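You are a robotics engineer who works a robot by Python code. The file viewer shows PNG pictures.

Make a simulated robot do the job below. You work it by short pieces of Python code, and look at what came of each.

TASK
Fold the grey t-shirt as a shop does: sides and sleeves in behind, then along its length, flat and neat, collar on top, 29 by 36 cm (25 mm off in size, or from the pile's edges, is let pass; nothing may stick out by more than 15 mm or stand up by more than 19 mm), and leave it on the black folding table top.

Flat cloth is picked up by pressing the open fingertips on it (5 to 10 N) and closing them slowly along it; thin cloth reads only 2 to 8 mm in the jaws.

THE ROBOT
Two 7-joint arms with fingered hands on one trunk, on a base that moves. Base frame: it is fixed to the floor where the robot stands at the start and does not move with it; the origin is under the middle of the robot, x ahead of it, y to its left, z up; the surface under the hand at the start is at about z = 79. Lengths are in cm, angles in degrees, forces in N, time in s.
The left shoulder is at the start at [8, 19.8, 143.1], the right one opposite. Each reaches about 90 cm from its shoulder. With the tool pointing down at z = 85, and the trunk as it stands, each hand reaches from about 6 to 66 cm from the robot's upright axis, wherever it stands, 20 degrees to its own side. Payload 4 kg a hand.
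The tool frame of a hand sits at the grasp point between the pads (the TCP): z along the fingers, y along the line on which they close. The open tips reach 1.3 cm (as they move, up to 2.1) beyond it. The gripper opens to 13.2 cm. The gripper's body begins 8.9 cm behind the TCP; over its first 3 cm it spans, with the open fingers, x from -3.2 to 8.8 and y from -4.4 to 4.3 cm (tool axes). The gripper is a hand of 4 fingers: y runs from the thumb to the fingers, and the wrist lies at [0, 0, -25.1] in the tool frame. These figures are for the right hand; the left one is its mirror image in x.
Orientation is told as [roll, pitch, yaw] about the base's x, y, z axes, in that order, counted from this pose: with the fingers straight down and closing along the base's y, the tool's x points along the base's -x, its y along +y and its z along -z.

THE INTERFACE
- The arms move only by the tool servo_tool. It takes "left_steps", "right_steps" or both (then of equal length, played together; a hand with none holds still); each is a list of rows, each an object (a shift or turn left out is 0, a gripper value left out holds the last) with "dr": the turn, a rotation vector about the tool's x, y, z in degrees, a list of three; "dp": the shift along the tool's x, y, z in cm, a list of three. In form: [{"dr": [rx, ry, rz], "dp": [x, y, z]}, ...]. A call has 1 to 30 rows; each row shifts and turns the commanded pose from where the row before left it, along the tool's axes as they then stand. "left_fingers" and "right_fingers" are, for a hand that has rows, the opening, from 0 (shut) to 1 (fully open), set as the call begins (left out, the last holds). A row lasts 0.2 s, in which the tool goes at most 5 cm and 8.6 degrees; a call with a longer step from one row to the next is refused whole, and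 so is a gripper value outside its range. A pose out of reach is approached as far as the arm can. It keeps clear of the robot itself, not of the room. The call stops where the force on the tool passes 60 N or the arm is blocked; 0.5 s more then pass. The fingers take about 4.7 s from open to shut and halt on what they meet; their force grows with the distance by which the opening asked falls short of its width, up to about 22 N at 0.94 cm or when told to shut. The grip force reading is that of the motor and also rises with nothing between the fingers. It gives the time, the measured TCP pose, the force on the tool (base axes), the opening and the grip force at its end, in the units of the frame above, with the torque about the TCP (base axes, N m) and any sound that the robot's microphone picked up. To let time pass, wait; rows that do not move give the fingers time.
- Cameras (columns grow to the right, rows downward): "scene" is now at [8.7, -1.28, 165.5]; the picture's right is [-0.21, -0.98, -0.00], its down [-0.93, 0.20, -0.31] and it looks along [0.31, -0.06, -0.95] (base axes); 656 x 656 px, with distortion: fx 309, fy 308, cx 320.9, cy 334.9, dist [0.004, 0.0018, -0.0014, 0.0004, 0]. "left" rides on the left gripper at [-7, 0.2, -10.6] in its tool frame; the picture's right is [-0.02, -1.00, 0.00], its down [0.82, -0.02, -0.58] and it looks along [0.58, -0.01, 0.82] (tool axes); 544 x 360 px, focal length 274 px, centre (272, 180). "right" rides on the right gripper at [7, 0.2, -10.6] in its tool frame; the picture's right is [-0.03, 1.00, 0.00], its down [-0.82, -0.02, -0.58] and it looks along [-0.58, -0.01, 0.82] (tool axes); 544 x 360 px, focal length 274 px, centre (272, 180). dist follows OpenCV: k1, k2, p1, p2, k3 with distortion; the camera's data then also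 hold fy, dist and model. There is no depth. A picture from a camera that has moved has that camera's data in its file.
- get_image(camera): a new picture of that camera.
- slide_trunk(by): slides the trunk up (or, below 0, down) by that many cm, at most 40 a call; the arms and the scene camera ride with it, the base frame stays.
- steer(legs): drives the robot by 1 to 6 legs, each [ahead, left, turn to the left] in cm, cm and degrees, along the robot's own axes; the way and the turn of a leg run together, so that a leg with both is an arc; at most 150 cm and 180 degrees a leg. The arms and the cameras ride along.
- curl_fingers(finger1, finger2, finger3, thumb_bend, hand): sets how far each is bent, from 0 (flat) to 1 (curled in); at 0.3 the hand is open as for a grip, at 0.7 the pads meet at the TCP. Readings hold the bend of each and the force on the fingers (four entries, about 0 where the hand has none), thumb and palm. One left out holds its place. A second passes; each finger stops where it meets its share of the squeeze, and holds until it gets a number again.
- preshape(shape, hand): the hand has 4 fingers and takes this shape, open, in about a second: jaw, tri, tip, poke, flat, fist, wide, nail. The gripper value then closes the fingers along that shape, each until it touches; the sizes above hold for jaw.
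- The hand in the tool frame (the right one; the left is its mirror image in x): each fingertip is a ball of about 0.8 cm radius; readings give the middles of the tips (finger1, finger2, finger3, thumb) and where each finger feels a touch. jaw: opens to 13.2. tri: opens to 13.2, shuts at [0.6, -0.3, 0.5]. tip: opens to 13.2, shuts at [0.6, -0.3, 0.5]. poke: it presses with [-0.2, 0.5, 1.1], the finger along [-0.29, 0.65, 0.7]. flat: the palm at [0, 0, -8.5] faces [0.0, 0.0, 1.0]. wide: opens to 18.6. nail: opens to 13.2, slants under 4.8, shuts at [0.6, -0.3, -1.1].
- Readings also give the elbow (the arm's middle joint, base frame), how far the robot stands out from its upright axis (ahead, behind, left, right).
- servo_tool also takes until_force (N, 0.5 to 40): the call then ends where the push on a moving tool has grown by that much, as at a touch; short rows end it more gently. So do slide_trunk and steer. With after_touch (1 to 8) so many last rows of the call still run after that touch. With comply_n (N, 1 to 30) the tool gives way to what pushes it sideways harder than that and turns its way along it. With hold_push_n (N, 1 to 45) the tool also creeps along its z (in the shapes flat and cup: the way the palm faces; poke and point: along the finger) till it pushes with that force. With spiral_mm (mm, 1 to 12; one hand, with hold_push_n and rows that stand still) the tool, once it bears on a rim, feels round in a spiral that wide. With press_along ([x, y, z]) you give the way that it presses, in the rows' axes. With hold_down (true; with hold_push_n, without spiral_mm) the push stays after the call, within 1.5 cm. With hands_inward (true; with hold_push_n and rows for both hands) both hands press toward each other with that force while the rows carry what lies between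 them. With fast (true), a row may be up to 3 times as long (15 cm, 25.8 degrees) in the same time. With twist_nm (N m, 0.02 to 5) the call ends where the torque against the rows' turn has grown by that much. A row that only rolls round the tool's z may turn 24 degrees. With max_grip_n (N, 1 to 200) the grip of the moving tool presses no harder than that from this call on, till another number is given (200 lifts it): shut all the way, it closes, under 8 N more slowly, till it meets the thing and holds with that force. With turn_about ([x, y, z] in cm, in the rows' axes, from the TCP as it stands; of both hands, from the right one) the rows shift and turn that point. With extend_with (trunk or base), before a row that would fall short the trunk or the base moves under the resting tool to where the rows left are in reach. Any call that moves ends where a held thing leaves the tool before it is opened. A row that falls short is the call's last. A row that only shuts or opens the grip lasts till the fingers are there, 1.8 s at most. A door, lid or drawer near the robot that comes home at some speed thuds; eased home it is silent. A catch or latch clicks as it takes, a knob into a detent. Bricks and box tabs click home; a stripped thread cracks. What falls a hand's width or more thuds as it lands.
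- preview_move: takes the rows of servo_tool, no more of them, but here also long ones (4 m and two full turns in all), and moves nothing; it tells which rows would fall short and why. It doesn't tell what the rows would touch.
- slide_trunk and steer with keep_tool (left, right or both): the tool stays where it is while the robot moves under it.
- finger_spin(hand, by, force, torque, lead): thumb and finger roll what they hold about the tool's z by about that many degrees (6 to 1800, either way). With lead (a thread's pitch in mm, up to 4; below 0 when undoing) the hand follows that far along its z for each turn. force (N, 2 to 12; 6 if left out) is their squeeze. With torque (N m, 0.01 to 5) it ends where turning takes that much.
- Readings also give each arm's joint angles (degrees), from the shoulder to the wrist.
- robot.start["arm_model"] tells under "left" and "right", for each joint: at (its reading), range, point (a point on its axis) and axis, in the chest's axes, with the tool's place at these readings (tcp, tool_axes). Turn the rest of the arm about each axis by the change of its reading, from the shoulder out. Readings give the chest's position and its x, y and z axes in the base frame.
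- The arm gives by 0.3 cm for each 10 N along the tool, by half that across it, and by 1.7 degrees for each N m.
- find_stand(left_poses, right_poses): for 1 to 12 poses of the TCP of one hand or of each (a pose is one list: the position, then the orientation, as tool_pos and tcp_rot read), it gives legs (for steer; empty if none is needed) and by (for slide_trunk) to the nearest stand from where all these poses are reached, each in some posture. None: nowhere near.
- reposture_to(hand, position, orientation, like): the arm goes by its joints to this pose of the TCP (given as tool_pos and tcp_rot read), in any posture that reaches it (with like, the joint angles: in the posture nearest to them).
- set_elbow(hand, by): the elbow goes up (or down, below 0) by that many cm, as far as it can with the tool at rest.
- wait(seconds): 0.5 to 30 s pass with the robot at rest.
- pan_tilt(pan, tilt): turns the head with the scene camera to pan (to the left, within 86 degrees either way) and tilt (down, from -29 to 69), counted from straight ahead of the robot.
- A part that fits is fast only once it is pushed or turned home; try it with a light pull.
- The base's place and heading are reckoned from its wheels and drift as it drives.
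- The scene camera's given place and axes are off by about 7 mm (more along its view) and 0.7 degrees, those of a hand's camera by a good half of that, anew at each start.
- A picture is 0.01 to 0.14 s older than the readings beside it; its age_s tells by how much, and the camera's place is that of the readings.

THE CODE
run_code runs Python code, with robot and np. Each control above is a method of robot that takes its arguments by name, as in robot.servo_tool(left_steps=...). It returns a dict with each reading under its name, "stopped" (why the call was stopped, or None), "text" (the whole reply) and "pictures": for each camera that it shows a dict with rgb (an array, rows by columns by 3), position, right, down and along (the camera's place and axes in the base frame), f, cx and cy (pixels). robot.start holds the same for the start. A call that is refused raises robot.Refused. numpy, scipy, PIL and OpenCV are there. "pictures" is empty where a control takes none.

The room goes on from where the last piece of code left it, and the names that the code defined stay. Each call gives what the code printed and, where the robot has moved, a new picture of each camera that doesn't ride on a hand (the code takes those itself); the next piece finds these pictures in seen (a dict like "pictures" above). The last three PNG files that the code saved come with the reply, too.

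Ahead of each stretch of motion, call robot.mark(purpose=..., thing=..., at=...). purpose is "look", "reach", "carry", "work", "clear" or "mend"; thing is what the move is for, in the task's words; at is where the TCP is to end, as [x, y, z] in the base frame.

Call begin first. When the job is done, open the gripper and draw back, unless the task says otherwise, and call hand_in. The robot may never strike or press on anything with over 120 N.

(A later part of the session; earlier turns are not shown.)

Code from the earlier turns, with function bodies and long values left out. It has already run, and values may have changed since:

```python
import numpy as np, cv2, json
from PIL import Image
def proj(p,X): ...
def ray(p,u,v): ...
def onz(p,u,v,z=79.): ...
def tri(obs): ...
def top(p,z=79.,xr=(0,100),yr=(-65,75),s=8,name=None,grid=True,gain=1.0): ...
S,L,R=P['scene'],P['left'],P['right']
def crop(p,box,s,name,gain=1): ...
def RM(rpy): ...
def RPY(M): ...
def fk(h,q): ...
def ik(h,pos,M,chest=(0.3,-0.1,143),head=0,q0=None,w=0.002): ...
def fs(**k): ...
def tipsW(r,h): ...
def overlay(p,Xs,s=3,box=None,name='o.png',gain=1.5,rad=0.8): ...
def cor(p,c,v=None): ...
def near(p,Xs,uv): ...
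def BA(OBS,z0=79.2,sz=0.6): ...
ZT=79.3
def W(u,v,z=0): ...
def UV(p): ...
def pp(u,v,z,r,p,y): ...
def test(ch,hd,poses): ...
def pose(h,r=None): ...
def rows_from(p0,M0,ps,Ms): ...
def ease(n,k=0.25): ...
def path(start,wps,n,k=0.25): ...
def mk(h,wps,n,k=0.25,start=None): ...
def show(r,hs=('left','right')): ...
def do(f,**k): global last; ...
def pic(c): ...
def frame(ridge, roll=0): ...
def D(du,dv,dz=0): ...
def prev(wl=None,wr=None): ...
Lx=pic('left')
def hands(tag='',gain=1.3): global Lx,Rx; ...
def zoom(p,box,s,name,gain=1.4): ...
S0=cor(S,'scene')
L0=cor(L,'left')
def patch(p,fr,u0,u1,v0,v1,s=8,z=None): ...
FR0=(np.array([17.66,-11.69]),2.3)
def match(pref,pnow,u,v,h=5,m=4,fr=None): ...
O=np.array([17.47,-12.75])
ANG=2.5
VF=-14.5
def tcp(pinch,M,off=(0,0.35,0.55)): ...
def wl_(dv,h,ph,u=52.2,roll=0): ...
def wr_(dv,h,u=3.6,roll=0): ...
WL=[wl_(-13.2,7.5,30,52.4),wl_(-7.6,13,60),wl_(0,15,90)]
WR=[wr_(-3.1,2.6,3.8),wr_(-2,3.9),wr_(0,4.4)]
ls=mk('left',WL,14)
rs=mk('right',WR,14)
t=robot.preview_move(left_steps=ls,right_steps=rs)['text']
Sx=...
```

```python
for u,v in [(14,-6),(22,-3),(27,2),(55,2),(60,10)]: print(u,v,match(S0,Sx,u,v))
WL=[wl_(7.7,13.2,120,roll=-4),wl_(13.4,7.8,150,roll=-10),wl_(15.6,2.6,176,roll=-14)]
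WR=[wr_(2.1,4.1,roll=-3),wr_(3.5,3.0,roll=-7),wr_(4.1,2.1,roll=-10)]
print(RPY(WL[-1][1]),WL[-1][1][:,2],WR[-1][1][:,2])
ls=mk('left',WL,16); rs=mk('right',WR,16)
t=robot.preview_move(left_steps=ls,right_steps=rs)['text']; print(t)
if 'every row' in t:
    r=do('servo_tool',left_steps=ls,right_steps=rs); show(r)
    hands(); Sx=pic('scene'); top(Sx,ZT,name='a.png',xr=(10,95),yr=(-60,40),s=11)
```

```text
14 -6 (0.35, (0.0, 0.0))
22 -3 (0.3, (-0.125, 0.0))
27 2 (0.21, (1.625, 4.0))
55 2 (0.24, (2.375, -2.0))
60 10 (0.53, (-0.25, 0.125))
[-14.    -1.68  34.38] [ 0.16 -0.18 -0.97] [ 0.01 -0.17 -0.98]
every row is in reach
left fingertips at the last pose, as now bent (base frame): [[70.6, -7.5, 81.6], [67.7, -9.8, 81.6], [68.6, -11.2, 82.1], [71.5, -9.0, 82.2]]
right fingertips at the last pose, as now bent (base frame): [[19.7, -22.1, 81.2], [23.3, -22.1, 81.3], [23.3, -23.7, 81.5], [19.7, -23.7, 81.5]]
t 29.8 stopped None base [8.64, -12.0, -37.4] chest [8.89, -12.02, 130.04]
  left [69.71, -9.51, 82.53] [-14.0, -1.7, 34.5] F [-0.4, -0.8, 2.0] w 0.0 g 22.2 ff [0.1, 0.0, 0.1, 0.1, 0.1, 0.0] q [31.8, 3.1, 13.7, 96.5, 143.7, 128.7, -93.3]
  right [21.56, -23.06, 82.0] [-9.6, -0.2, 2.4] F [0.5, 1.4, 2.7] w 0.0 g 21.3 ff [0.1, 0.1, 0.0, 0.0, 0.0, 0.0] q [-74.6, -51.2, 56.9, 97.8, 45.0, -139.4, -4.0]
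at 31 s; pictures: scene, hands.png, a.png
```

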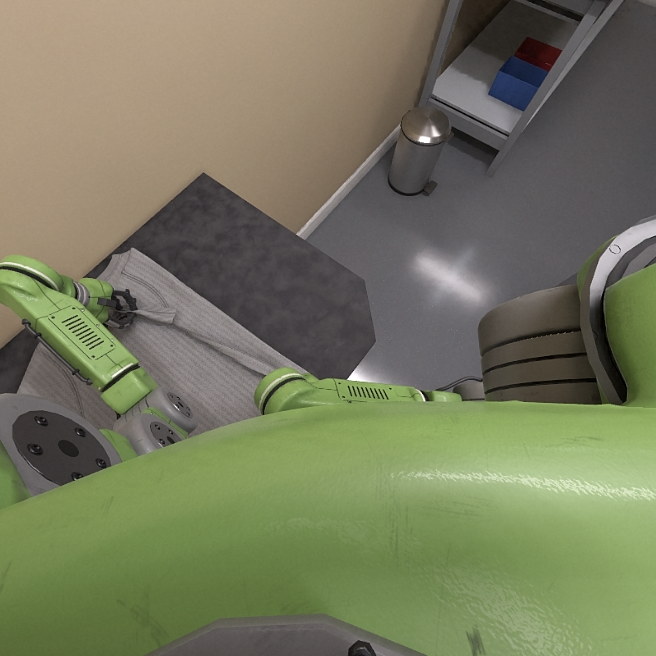

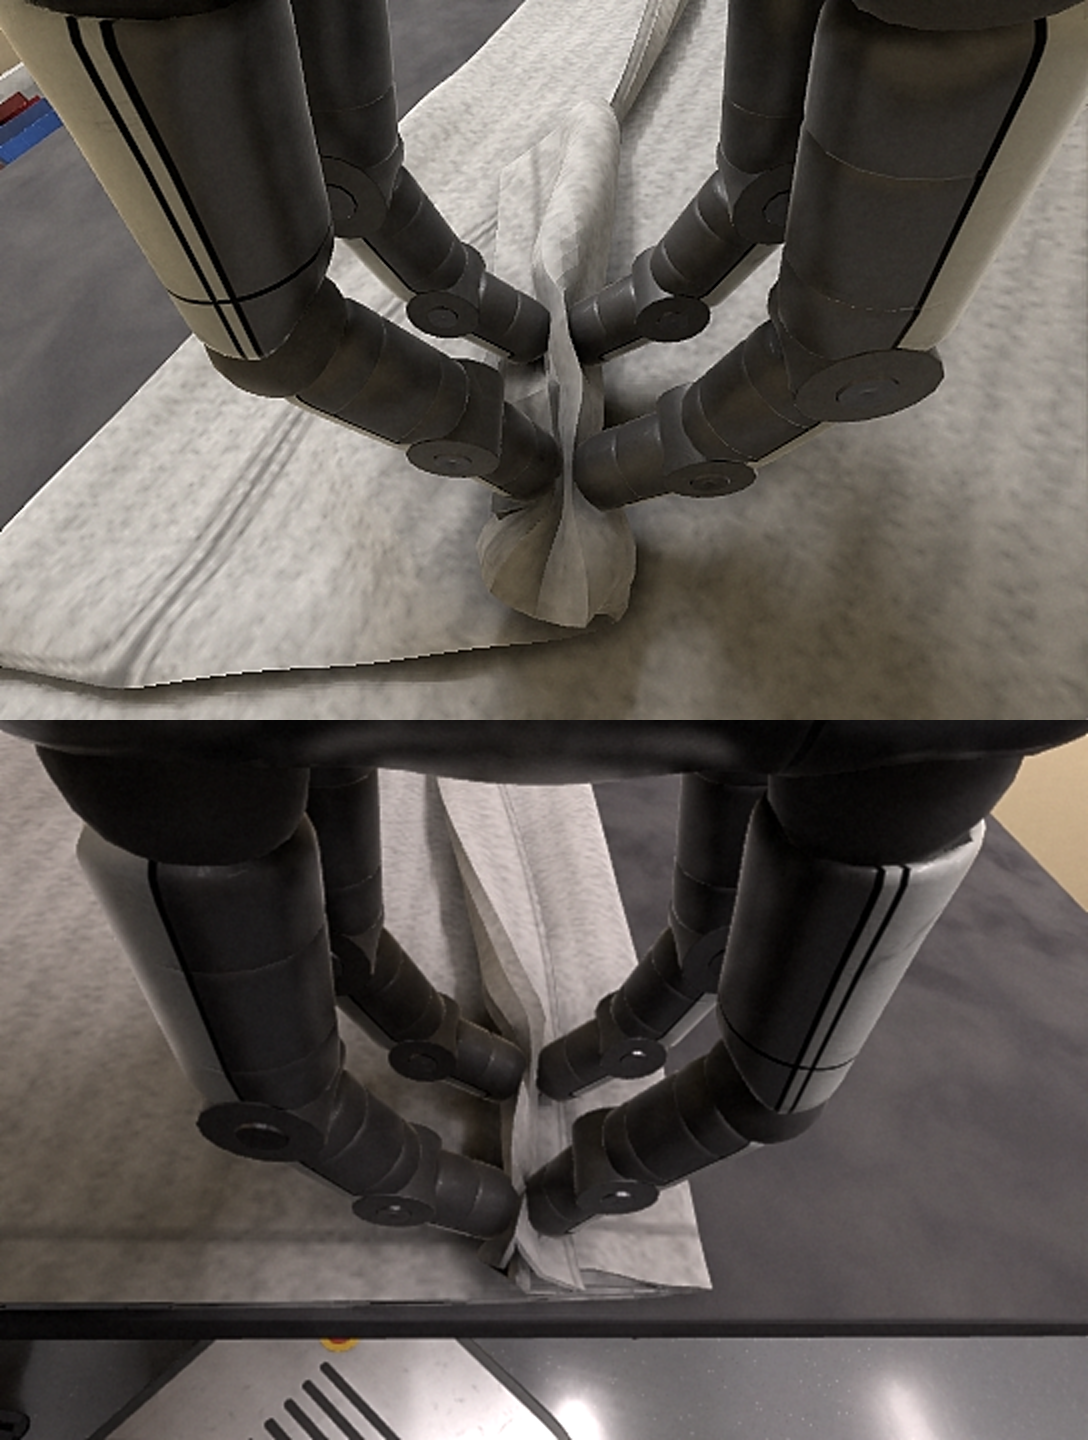

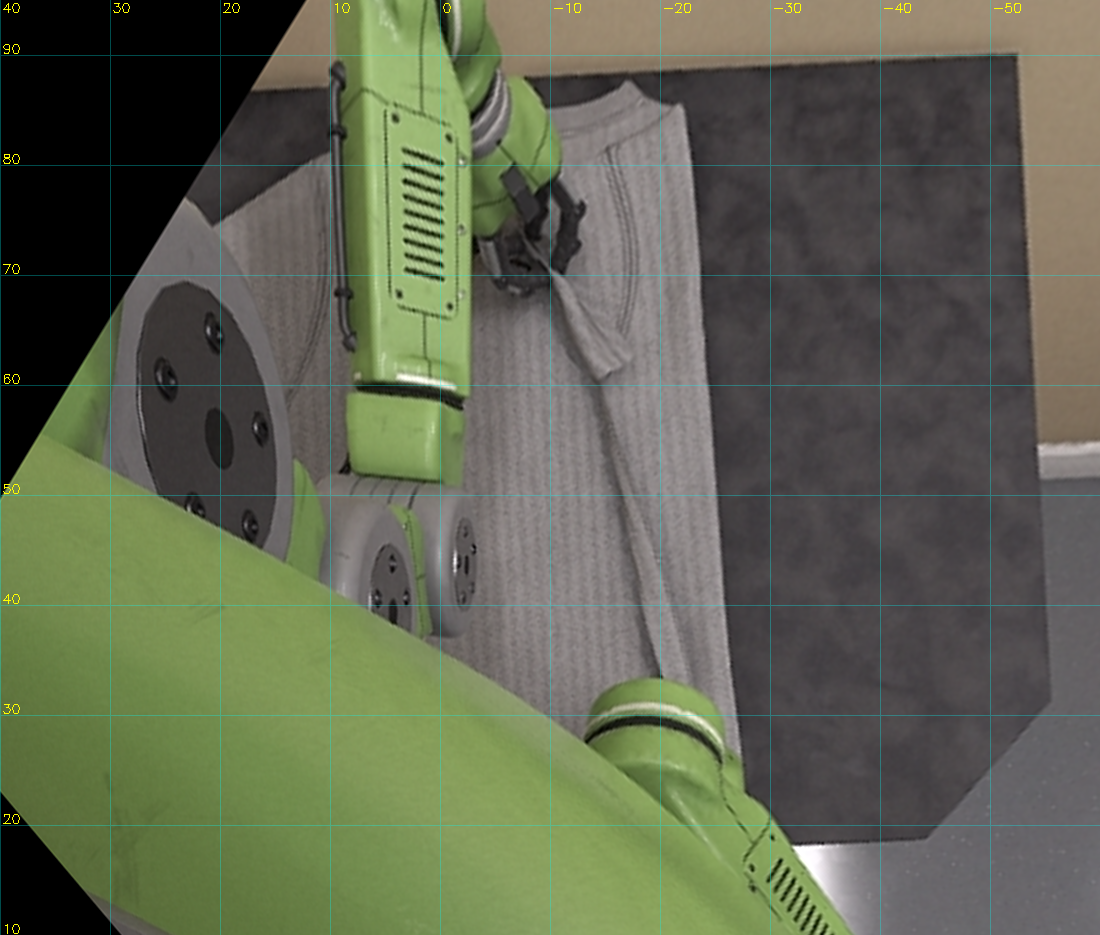

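```python
def suv(p,ur=(-5,75),vr=(-42,42),s=12,name=None,z=None,gain=1.2,lines=(-14.5,0,14.5)):
    U,V=np.meshgrid(np.arange(ur[1],ur[0],-1/s),np.arange(vr[1],vr[0],-1/s),indexing='ij'); a=np.radians(ANG)
    X=np.stack([O[0]+U*np.cos(a)-V*np.sin(a),O[1]+U*np.sin(a)+V*np.cos(a),np.full_like(U,z or ZT)],-1)
    uv=np.nan_to_num(proj(p,X),nan=-10).astype(np.float32)
    im=np.clip(cv2.remap(np.ascontiguousarray(p['rgb']),uv[...,0],uv[...,1],cv2.INTER_CUBIC)*gain,0,255).astype(np.uint8)
    raw=im.copy(); o=im.copy()
    for u in range(int(np.ceil(ur[0]/5)*5),int(ur[1])+1,5):
        r_=int(round((ur[1]-u)*s)); cv2.line(im,(0,r_),(12,r_),(255,255,0),1); cv2.putText(im,str(u),(14,r_+4),0,0.45,(255,255,0),1)
        for v in range(int(np.ceil(vr[0]/5)*5),int(vr[1])+1,5): cv2.circle(im,(int(round((vr[1]-v)*s)),r_),1,(0,255,255),-1)
    for v in range(int(np.ceil(vr[0]/5)*5),int(vr[1])+1,5):
        c=int(round((vr[1]-v)*s)); cv2.line(im,(c,0),(c,10),(255,255,0),1); cv2.putText(im,str(v),(c-8,24),0,0.45,(255,255,0),1)
    for v in lines:
        c=int(round((vr[1]-v)*s))
        for r_ in range(0,im.shape[0],12): cv2.line(im,(c,r_),(c,r_+3),(255,0,0),1)
    if name: Image.fromarray(im).save(name)
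    return raw
def edge(p,u,v0,v1,z=None):
    vs=np.arange(v0,v1,0.05); X=np.array([[W(u+d,v,z or ZT+0.2) for v in vs] for d in (-.5,0,.5)])
    uv=np.nan_to_num(proj(p,X),nan=-10).astype(np.float32)
    g=cv2.remap(p['rgb'].mean(2).astype(np.float32),uv[...,0],uv[...,1],cv2.INTER_CUBIC).mean(0)
    from scipy.ndimage import gaussian_filter1d as gf
    d=gf(g,3,order=1); i=np.argmax(np.abs(d)); return round(float(vs[i]),2)
print([(u,edge(Sx,u,-18,-10)) for u in range(12,68,6)])
print([(u,edge(Rx,u,-17,-13.3)) for u in (1,2,3,14,18,22)])
for u,v in [(16,-2),(22,-2),(30,-1),(34,0),(58,12)]: print(u,v,match(S0,Sx,u,v,h=3.5,m=2),match(L0,Sx,u,v,h=3.5,m=2))
suv(Sx,name='a.png'); suv(Rx,(-4,30),(-22,4),25,name='b.png')
```

```text
[(12, -14.65), (18, -14.2), (24, -13.95), (30, -13.8), (36, -13.6), (42, -13.35), (48, -13.15), (54, -13.1), (60, -12.9), (66, -12.4)]
[(1, -15.25), (2, -15.25), (3, -15.25), (14, -14.9), (18, -14.7), (22, -14.5)]
16 -2 (0.2, (0.75, 1.625)) (0.18, (0.375, 1.5))
22 -2 (0.65, (0.0, -0.125)) (0.73, (0.0, -0.125))
30 -1 (0.53, (0.0, 0.0)) (0.63, (0.0, 0.0))
34 0 (0.69, (-0.125, 0.0)) (0.77, (0.0, 0.0))
58 12 (0.17, (0.875, 1.375)) (1.0, (2.0, 2.0))
at 31 s; pictures: a.png, b.png
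```

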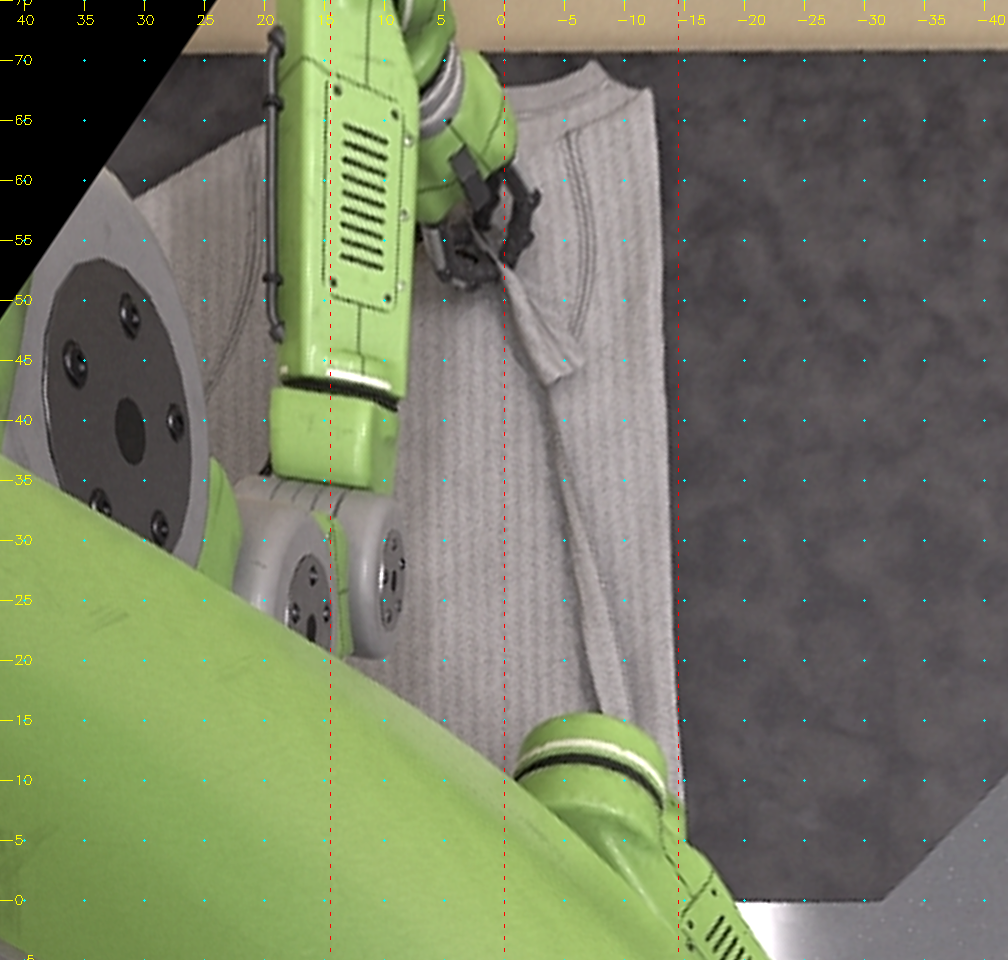

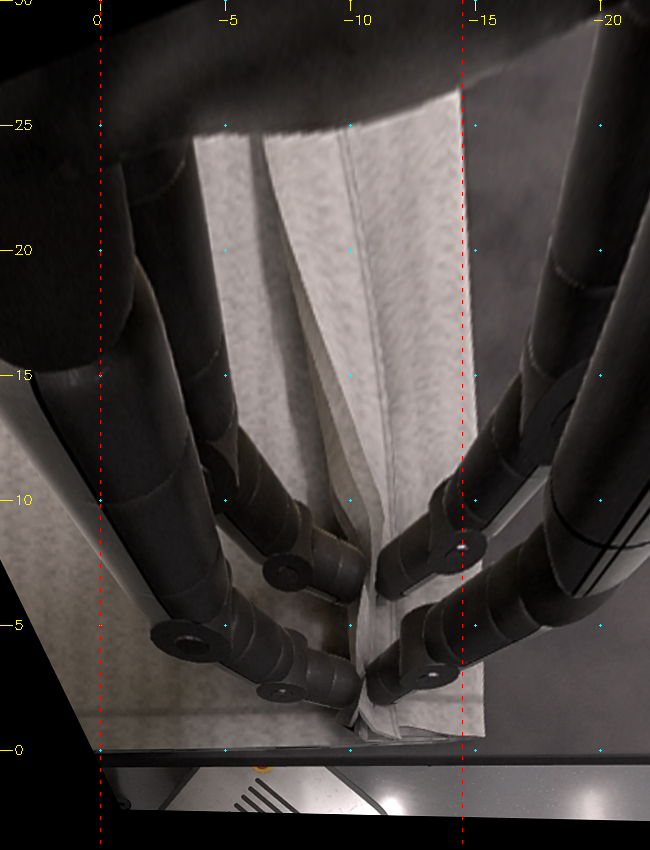

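```python
robot.mark(purpose='work',thing='right side and sleeve of the grey t-shirt',at=list(wl_(13.4,2.4,176)[0]))
WL=[wl_(13.0,7.0,155,roll=-12),wl_(9.0,9.8,140,roll=-10),wl_(11.8,6.2,158,roll=-12),wl_(13.4,2.4,176,roll=-14)]
WR=[wr_(4.2,2.8,roll=-10),wr_(4.3,3.2,roll=-10),wr_(4.9,2.7,roll=-10),wr_(5.3,2.0,roll=-10)]
ls=mk('left',WL,18,0.15); rs=mk('right',WR,18,0.15)
r=do('servo_tool',left_steps=ls,right_steps=rs); show(r)
hands(); Sx=pic('scene'); suv(Sx,name='a.png')
print([(u,edge(Sx,u,-18,-10)) for u in range(12,68,6)])
print([(u,edge(Rx,u,-17,-13.3)) for u in (1,2,3,14,18,22)])
for u,v in [(22,-2),(30,-1),(34,0)]: print(u,v,match(S0,Sx,u,v,h=3.5,m=2))
```

```text
t 35.6 stopped None base [8.64, -12.0, -37.4] chest [8.9, -12.03, 130.04]
  left [69.78, -11.84, 82.27] [-13.8, -1.8, 34.1] F [-0.7, 1.3, 3.3] w 0.0 g 21.9 ff [0.0, 0.0, 0.0, 0.1, 0.0, 0.0] q [28.4, 3.6, 13.8, 95.3, 144.0, 127.0, -89.6]
  right [21.44, -22.0, 81.96] [-10.2, 0.0, 2.8] F [1.9, 1.0, -0.6] w 0.0 g 22.0 ff [0.1, 0.1, 0.0, 0.0, 0.1, 0.1] q [-77.3, -50.7, 58.7, 95.2, 45.6, -140.4, -1.0]
[(12, -14.25), (18, -14.05), (24, -13.95), (30, -13.85), (36, -13.7), (42, -13.45), (48, -13.25), (54, -13.15), (60, -12.9), (66, -12.4)]
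[(1, -14.55), (2, -14.55), (3, -14.6), (14, -14.7), (18, -14.55), (22, -14.45)]
22 -2 (0.67, (0.0, 0.0))
30 -1 (0.62, (-0.125, 0.0))
34 0 (0.73, (-0.125, 0.0))
at 36 s; pictures: scene, hands.png, a.png
```

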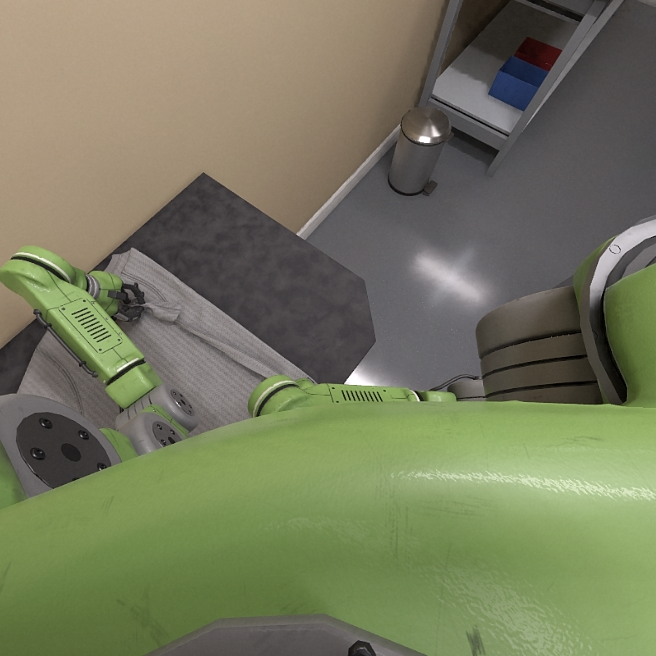

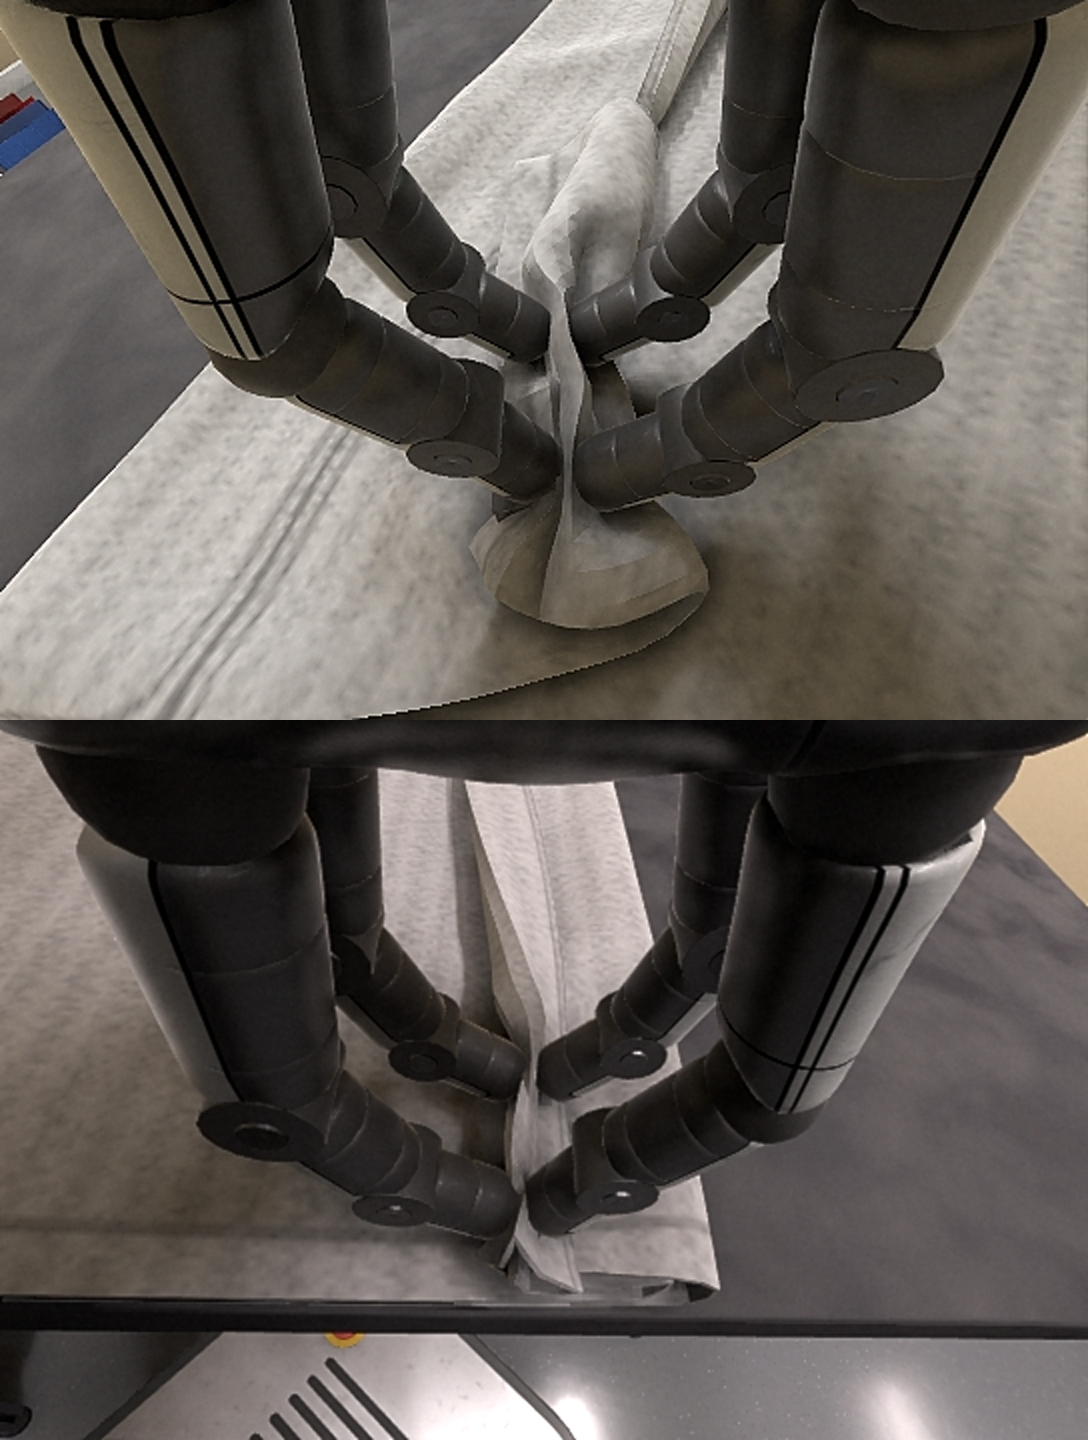

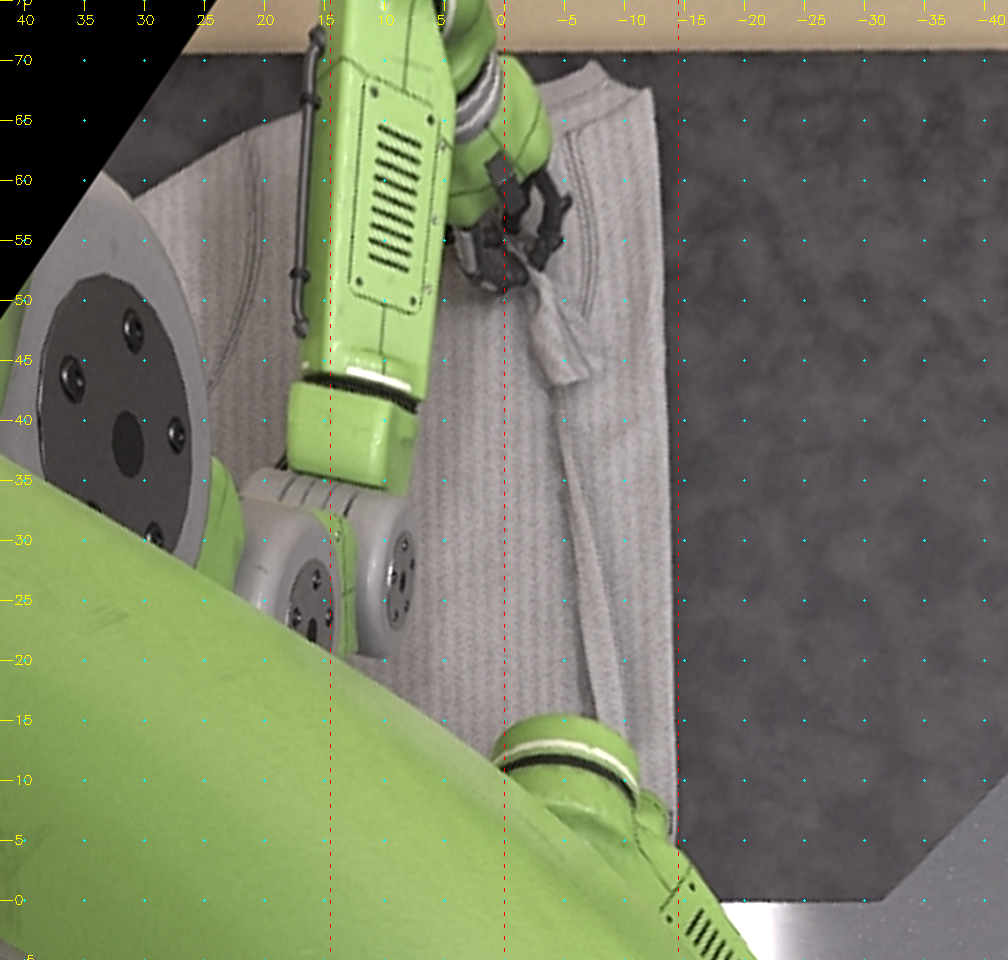

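```python
suv(Lx,(25,70),(-25,12),25,name='b.png')
print([(u,edge(Lx,u,-16,-11)) for u in (20,26,32,50,52,54,56)])
```

```text
[(20, -16.0), (26, -16.0), (32, -14.75), (50, -13.4), (52, -15.3), (54, -14.1), (56, -14.35)]
at 36 s; pictures: b.png
```

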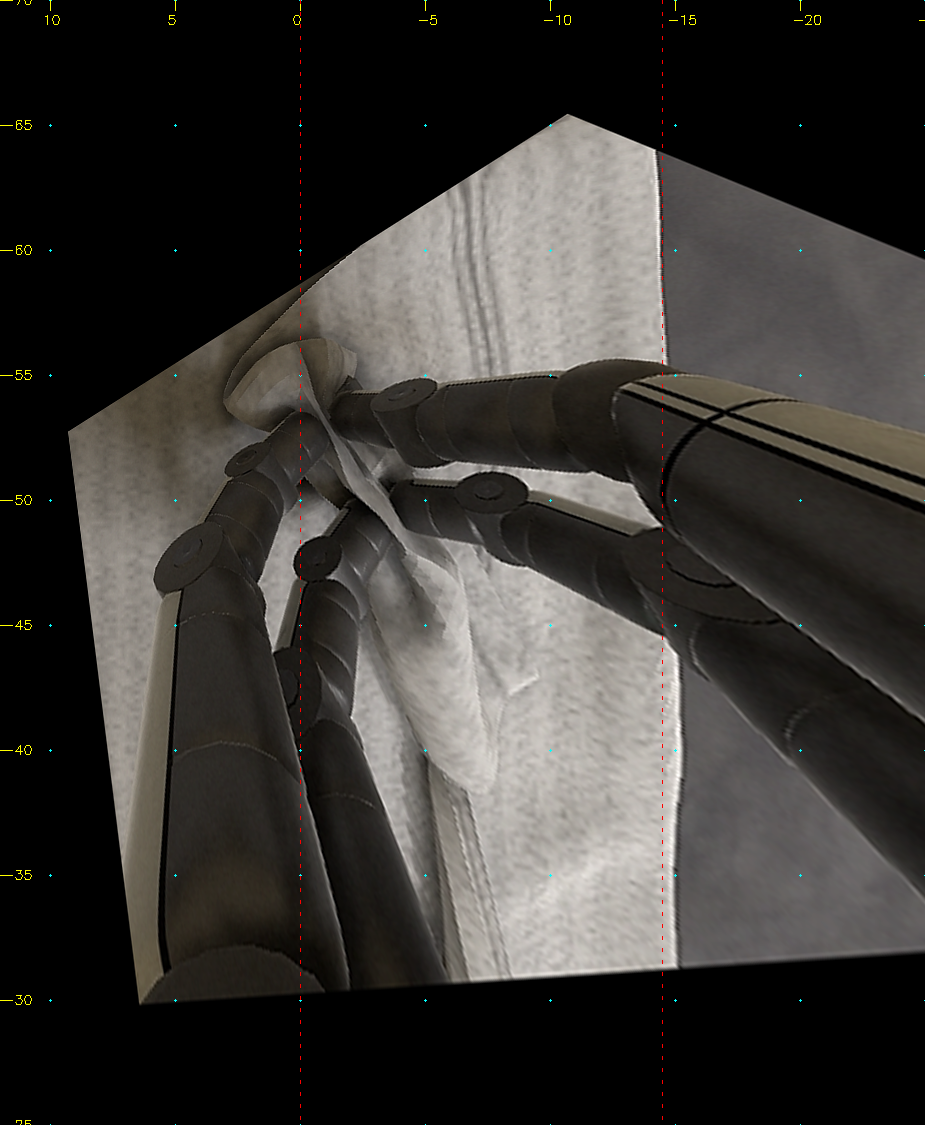

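```python
robot.mark(purpose='mend',thing='right side and sleeve of the grey t-shirt',at=list(wl_(13.0,2.4,176,53)[0]))
WL=[wl_(11.5,8.5,150,52.4,-10),wl_(6,13.2,120,52.6,-4),wl_(-1.2,13.8,88,52.8)]
WR=[wr_(4.4,3.4,roll=-7),wr_(2.6,4.5,roll=-3),wr_(0.2,4.8)]
ls=mk('left',WL,13); rs=mk('right',WR,13)
s1,s2=WL[-1],WR[-1]
WL=[wl_(5.6,11.6,120,53,-4),wl_(10.8,7.0,150,53,-10),wl_(13.0,2.4,176,53,-14)]
WR=[wr_(2.6,4.2,3.5,roll=-3),wr_(4.2,3.1,3.5,roll=-7),wr_(4.9,2.0,3.5,roll=-10)]
ls+=mk('left',WL,15,start=s1); rs+=mk('right',WR,15,start=s2)
r=do('servo_tool',left_steps=ls,right_steps=rs); show(r)
hands(); Sx=pic('scene'); suv(Sx,name='a.png')
print([(u,edge(Sx,u,-18,-10)) for u in range(12,68,6)])
print([(u,edge(Rx,u,-17,-13.3)) for u in (1,2,3,14,18,22)])
for u,v in [(22,-2),(30,-1),(34,0)]: print(u,v,match(S0,Sx,u,v,h=3.5,m=2))
```

```text
t 41.6 stopped None base [8.64, -12.0, -37.4] chest [8.9, -12.02, 129.7]
  left [70.54, -12.19, 82.31] [-14.2, -1.8, 34.3] F [-1.1, -1.1, 3.3] w 0.0 g 22.7 ff [0.0, 0.0, 0.0, 0.0, 0.0, 0.0] q [28.2, 4.3, 14.9, 93.5, 144.4, 126.5, -88.8]
  right [21.38, -22.29, 81.8] [-10.0, 0.2, 2.3] F [-1.1, 0.4, 1.1] w 0.0 g 22.1 ff [0.0, 0.1, 0.0, 0.0, 0.0, 0.0] q [-76.4, -51.4, 59.2, 95.5, 45.9, -140.5, -1.3]
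[(12, -14.65), (18, -14.45), (24, -14.3), (30, -14.2), (36, -14.1), (42, -13.95), (48, -13.95), (54, -13.85), (60, -13.55), (66, -13.1)]
[(1, -14.9), (2, -14.9), (3, -14.9), (14, -15.05), (18, -14.95), (22, -14.9)]
22 -2 (0.68, (0.0, 0.0))
30 -1 (0.62, (-0.125, 0.0))
34 0 (0.68, (-0.125, 0.0))
at 42 s; pictures: scene, hands.png, a.png
```

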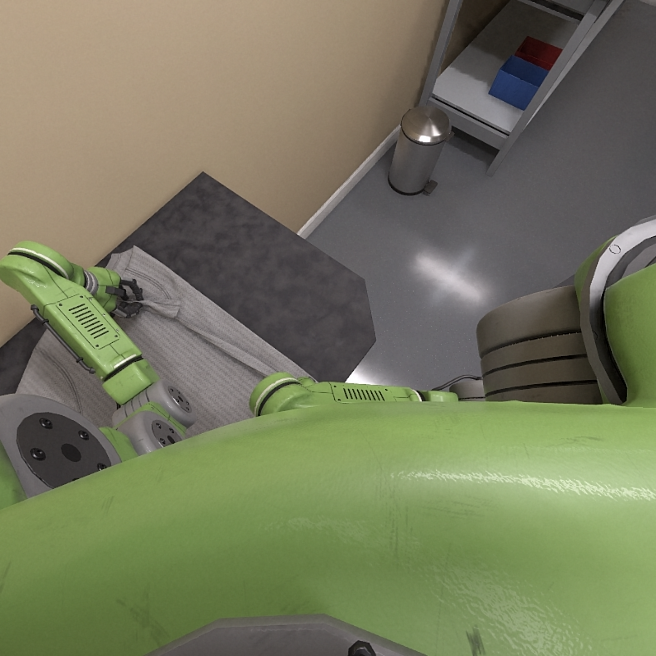

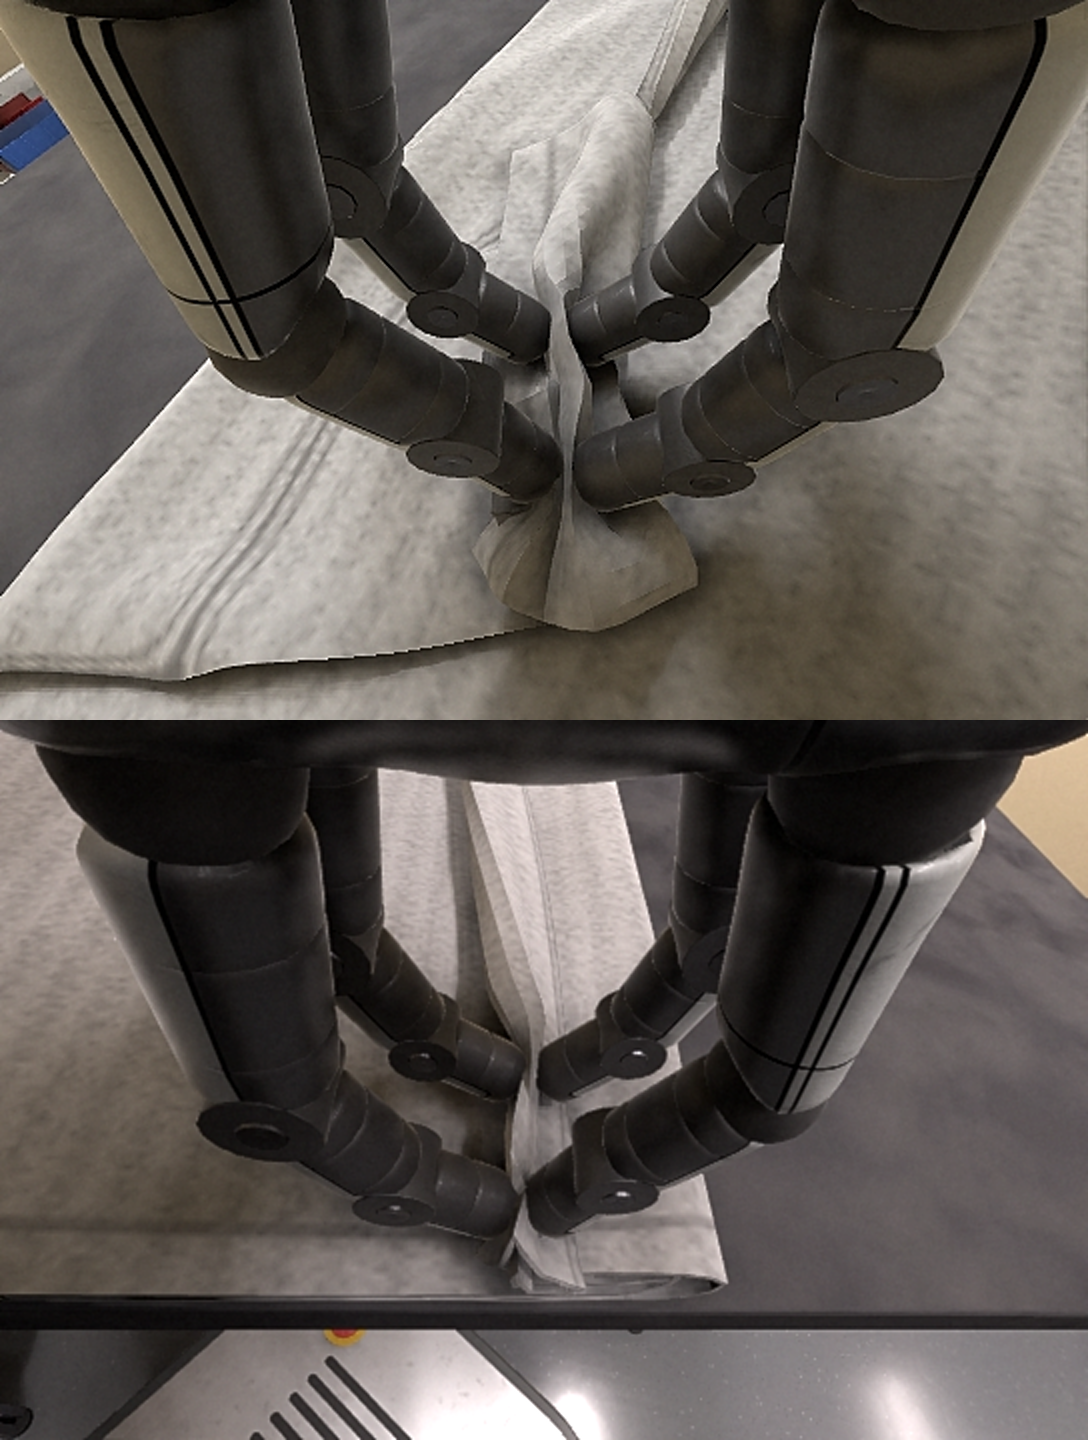

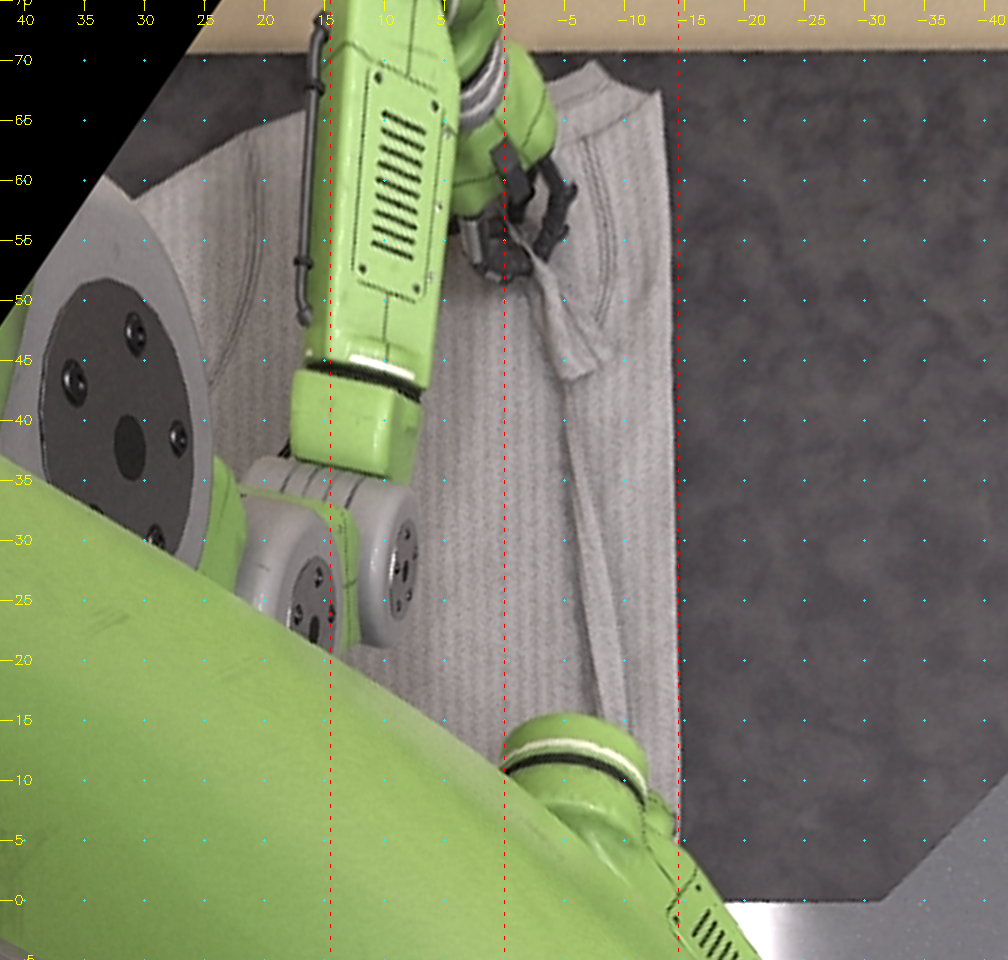

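```python
robot.mark(purpose='clear',thing='right side and sleeve of the grey t-shirt',at=list(pose('left')[0]+[-0.8,1.3,0]))
def shift(h,d,n,k=0.25,M=None):
    p,M0=pose(h); return mk(h,[(p+np.array(d,float),M0 if M is None else M)],n,k)
ls=shift('left',D(-.53,.85)*1.6+[0,0,0.2],7); rs=shift('right',D(0,1)*1.6+[0,0,0.1],7)
r=do('servo_tool',left_steps=ls,right_steps=rs,left_fingers=2.6/13.2,right_fingers=2.6/13.2); show(r)
hands(); Sx=pic('scene'); suv(Sx,name='a.png')
```

```text
t 43.6 stopped None base [8.64, -12.0, -37.4] chest [8.9, -12.02, 129.7]
  left [69.69, -10.86, 82.53] [-14.2, -1.9, 34.4] F [1.1, -0.7, 2.0] w 2.23 g 1.0 ff [0.0, 0.0, 0.0, 0.0, 0.0, 0.2] q [29.9, 2.1, 16.0, 95.5, 143.7, 128.2, -91.3]
  right [21.3, -20.78, 81.91] [-9.9, 0.2, 2.3] F [1.2, -1.4, 1.4] w 2.52 g 0.0 ff [0.0, 0.0, 0.0, 0.0, 0.1, 0.0] q [-79.3, -50.6, 61.0, 92.9, 46.9, -141.3, 2.3]
at 44 s; pictures: scene, hands.png, a.png
```

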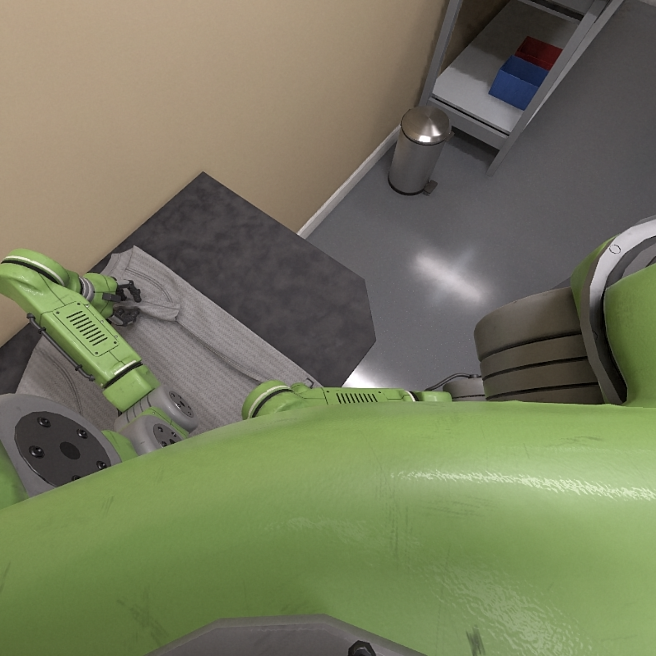

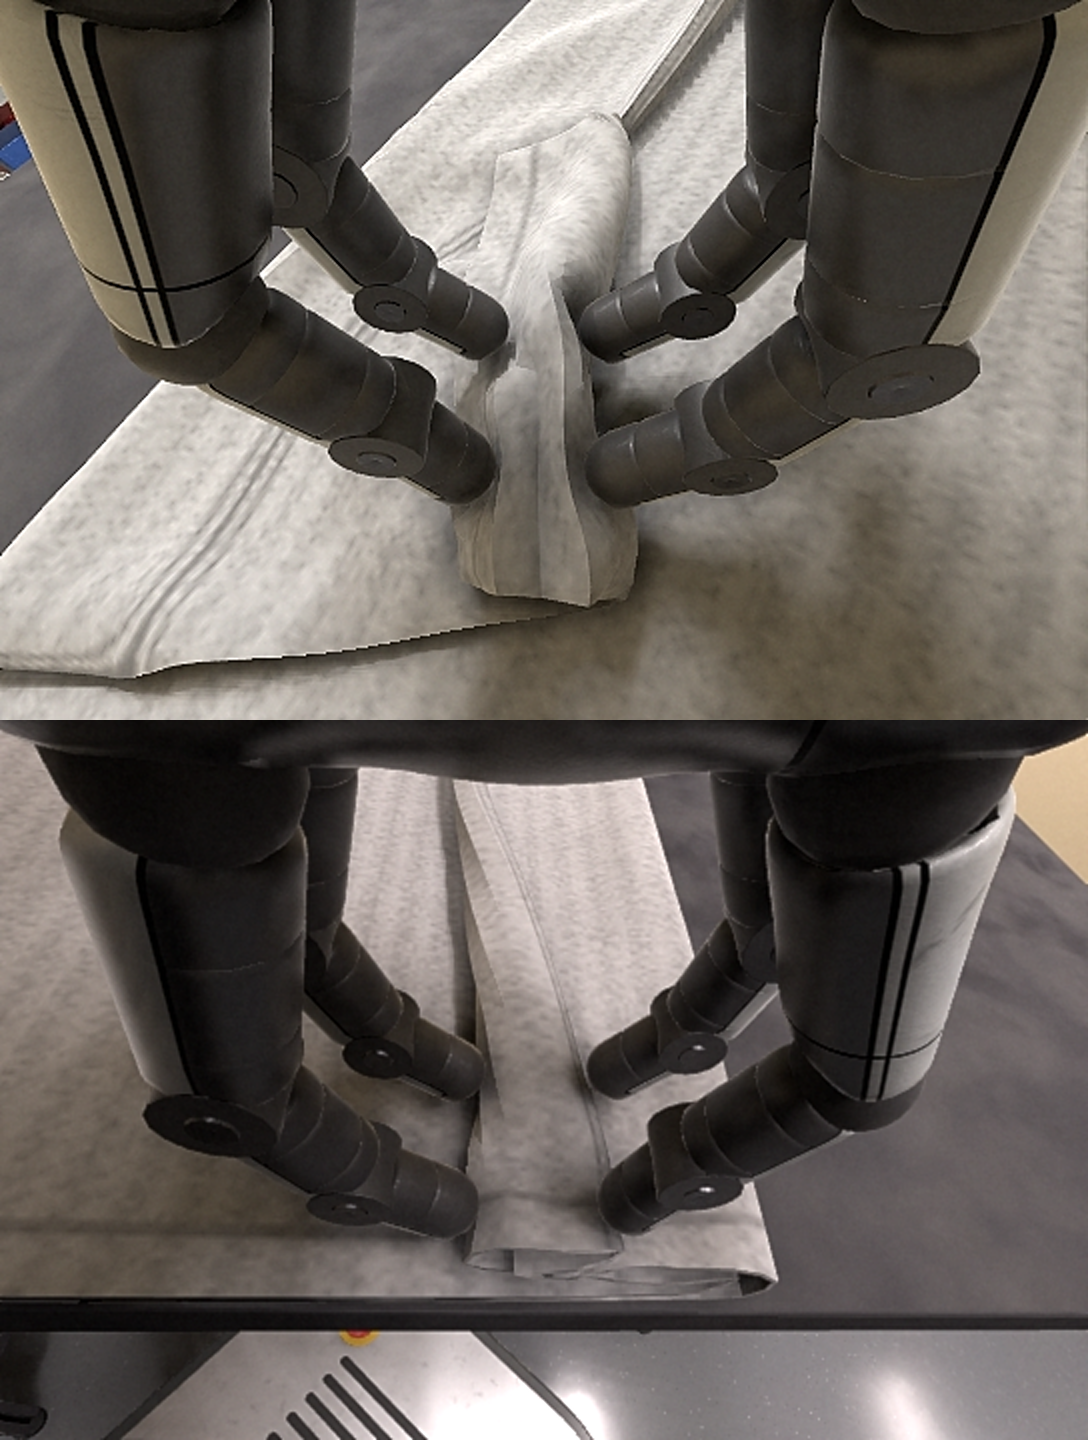

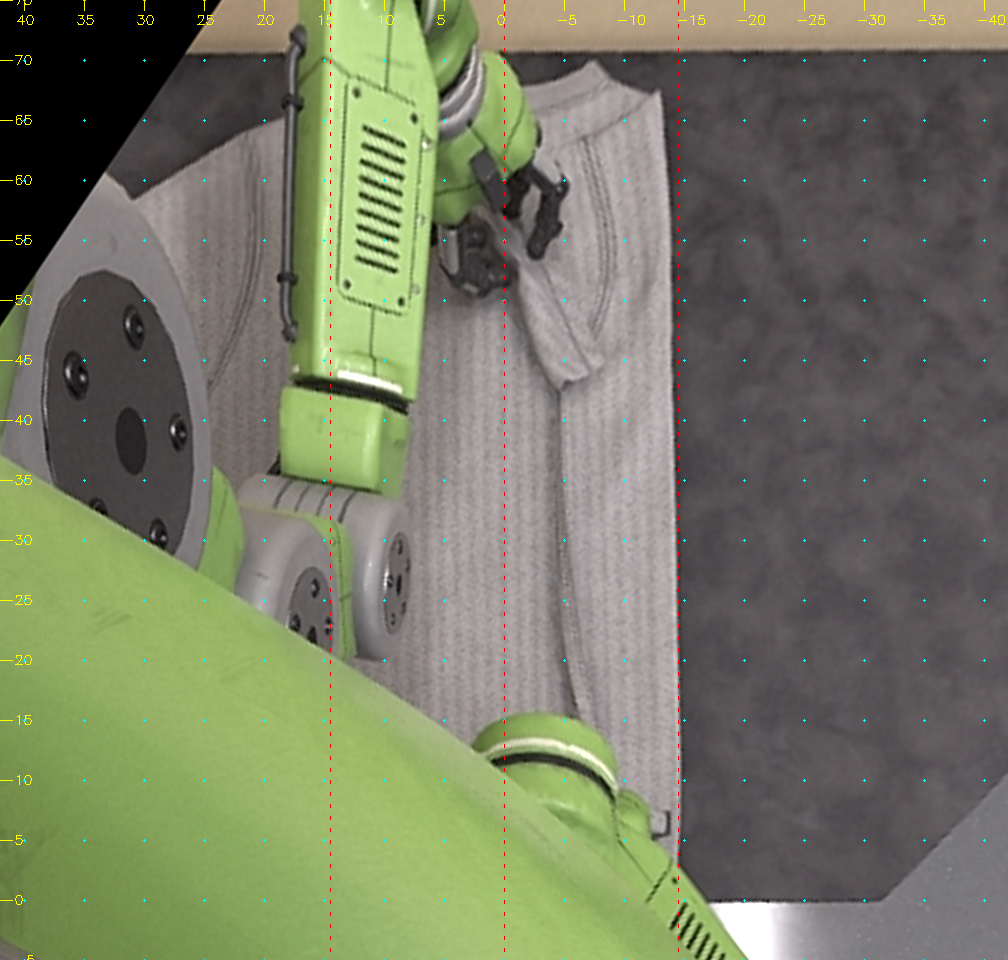

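```python
def tipat(X,M,w,side):
    # TCP pose that puts the middle of one pair of tips (side=+1 fingers, -1 thumb) at X
    return (X-M@np.array([0,side*(w/2+0.8),0.5]),M)
pL,ML=pose('left'); pR,MR=pose('right')
oL=pL+ML@[0,-(2.23/2+.8),.5]; oR=pR+MR@[0,-(2.52/2+.8),.5]; print(UV(oL),oL[2],UV(oR),oR[2])
dL=D(-.53,.85); dR=D(0,1)
def at(o,d,s,h): 
    X=o+d*s; X[2]=ZT+h; return X
M1=frame(D(.85,.53),4); M2=RM([4,0,ANG])
WL=[tipat(at(oL,dL,0.2,2.0),frame(D(.85,.53),-4),2.6,-1),tipat(at(oL,dL,2.0,1.6),M1,2.6,-1),tipat(at(oL,dL,8,1.6),M1,2.6,-1)]
WR=[tipat(at(oR,dR,-0.2,1.75),RM([-3,0,ANG]),2.6,-1),tipat(at(oR,dR,1.5,1.5),M2,2.6,-1),tipat(at(oR,dR,7.5,1.45),M2,2.6,-1)]
ls=mk('left',WL,16,0.15); rs=mk('right',WR,16,0.15)
robot.mark(purpose='work',thing='edges of the folded right side and sleeve',at=list(WL[-1][0]))
t=robot.preview_move(left_steps=ls,right_steps=rs)['text']; print(t)
if 'every row' in t:
    r=do('servo_tool',left_steps=ls,right_steps=rs); show(r)
    hands(); Sx=pic('scene'); suv(Sx,name='a.png')
```

```text
[53.3  -2.07] 82.51504919324711 [  3.47 -10.3 ] 81.77162012656088
every row is in reach
left fingertips at the last pose, as now bent (base frame): [[65.6, -1.7, 81.3], [62.7, -3.9, 81.3], [64.5, -6.6, 81.0], [67.5, -4.5, 81.0]]
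right fingertips at the last pose, as now bent (base frame): [[19.1, -11.2, 80.9], [22.7, -11.1, 81.1], [22.9, -15.3, 80.8], [19.3, -15.4, 80.7]]
t 47.4 stopped None base [8.64, -12.0, -37.4] chest [8.89, -12.0, 129.7]
  left [65.04, -4.15, 81.54] [4.0, 0.3, 34.6] F [1.0, -1.1, 0.8] w 2.12 g 0.9 ff [0.0, 0.0, 0.0, 0.0, 0.1, 0.1] q [31.0, -3.0, 27.5, 86.4, 114.8, 150.3, -112.3]
  right [20.96, -13.32, 81.44] [3.7, 0.1, 2.3] F [0.4, -0.3, 1.2] w 2.52 g 0.1 ff [0.0, 0.0, 0.1, 0.0, 0.0, 0.0] q [-82.0, -46.0, 57.0, 93.9, 48.6, -128.1, -1.2]
at 48 s; pictures: scene, hands.png, a.png
```

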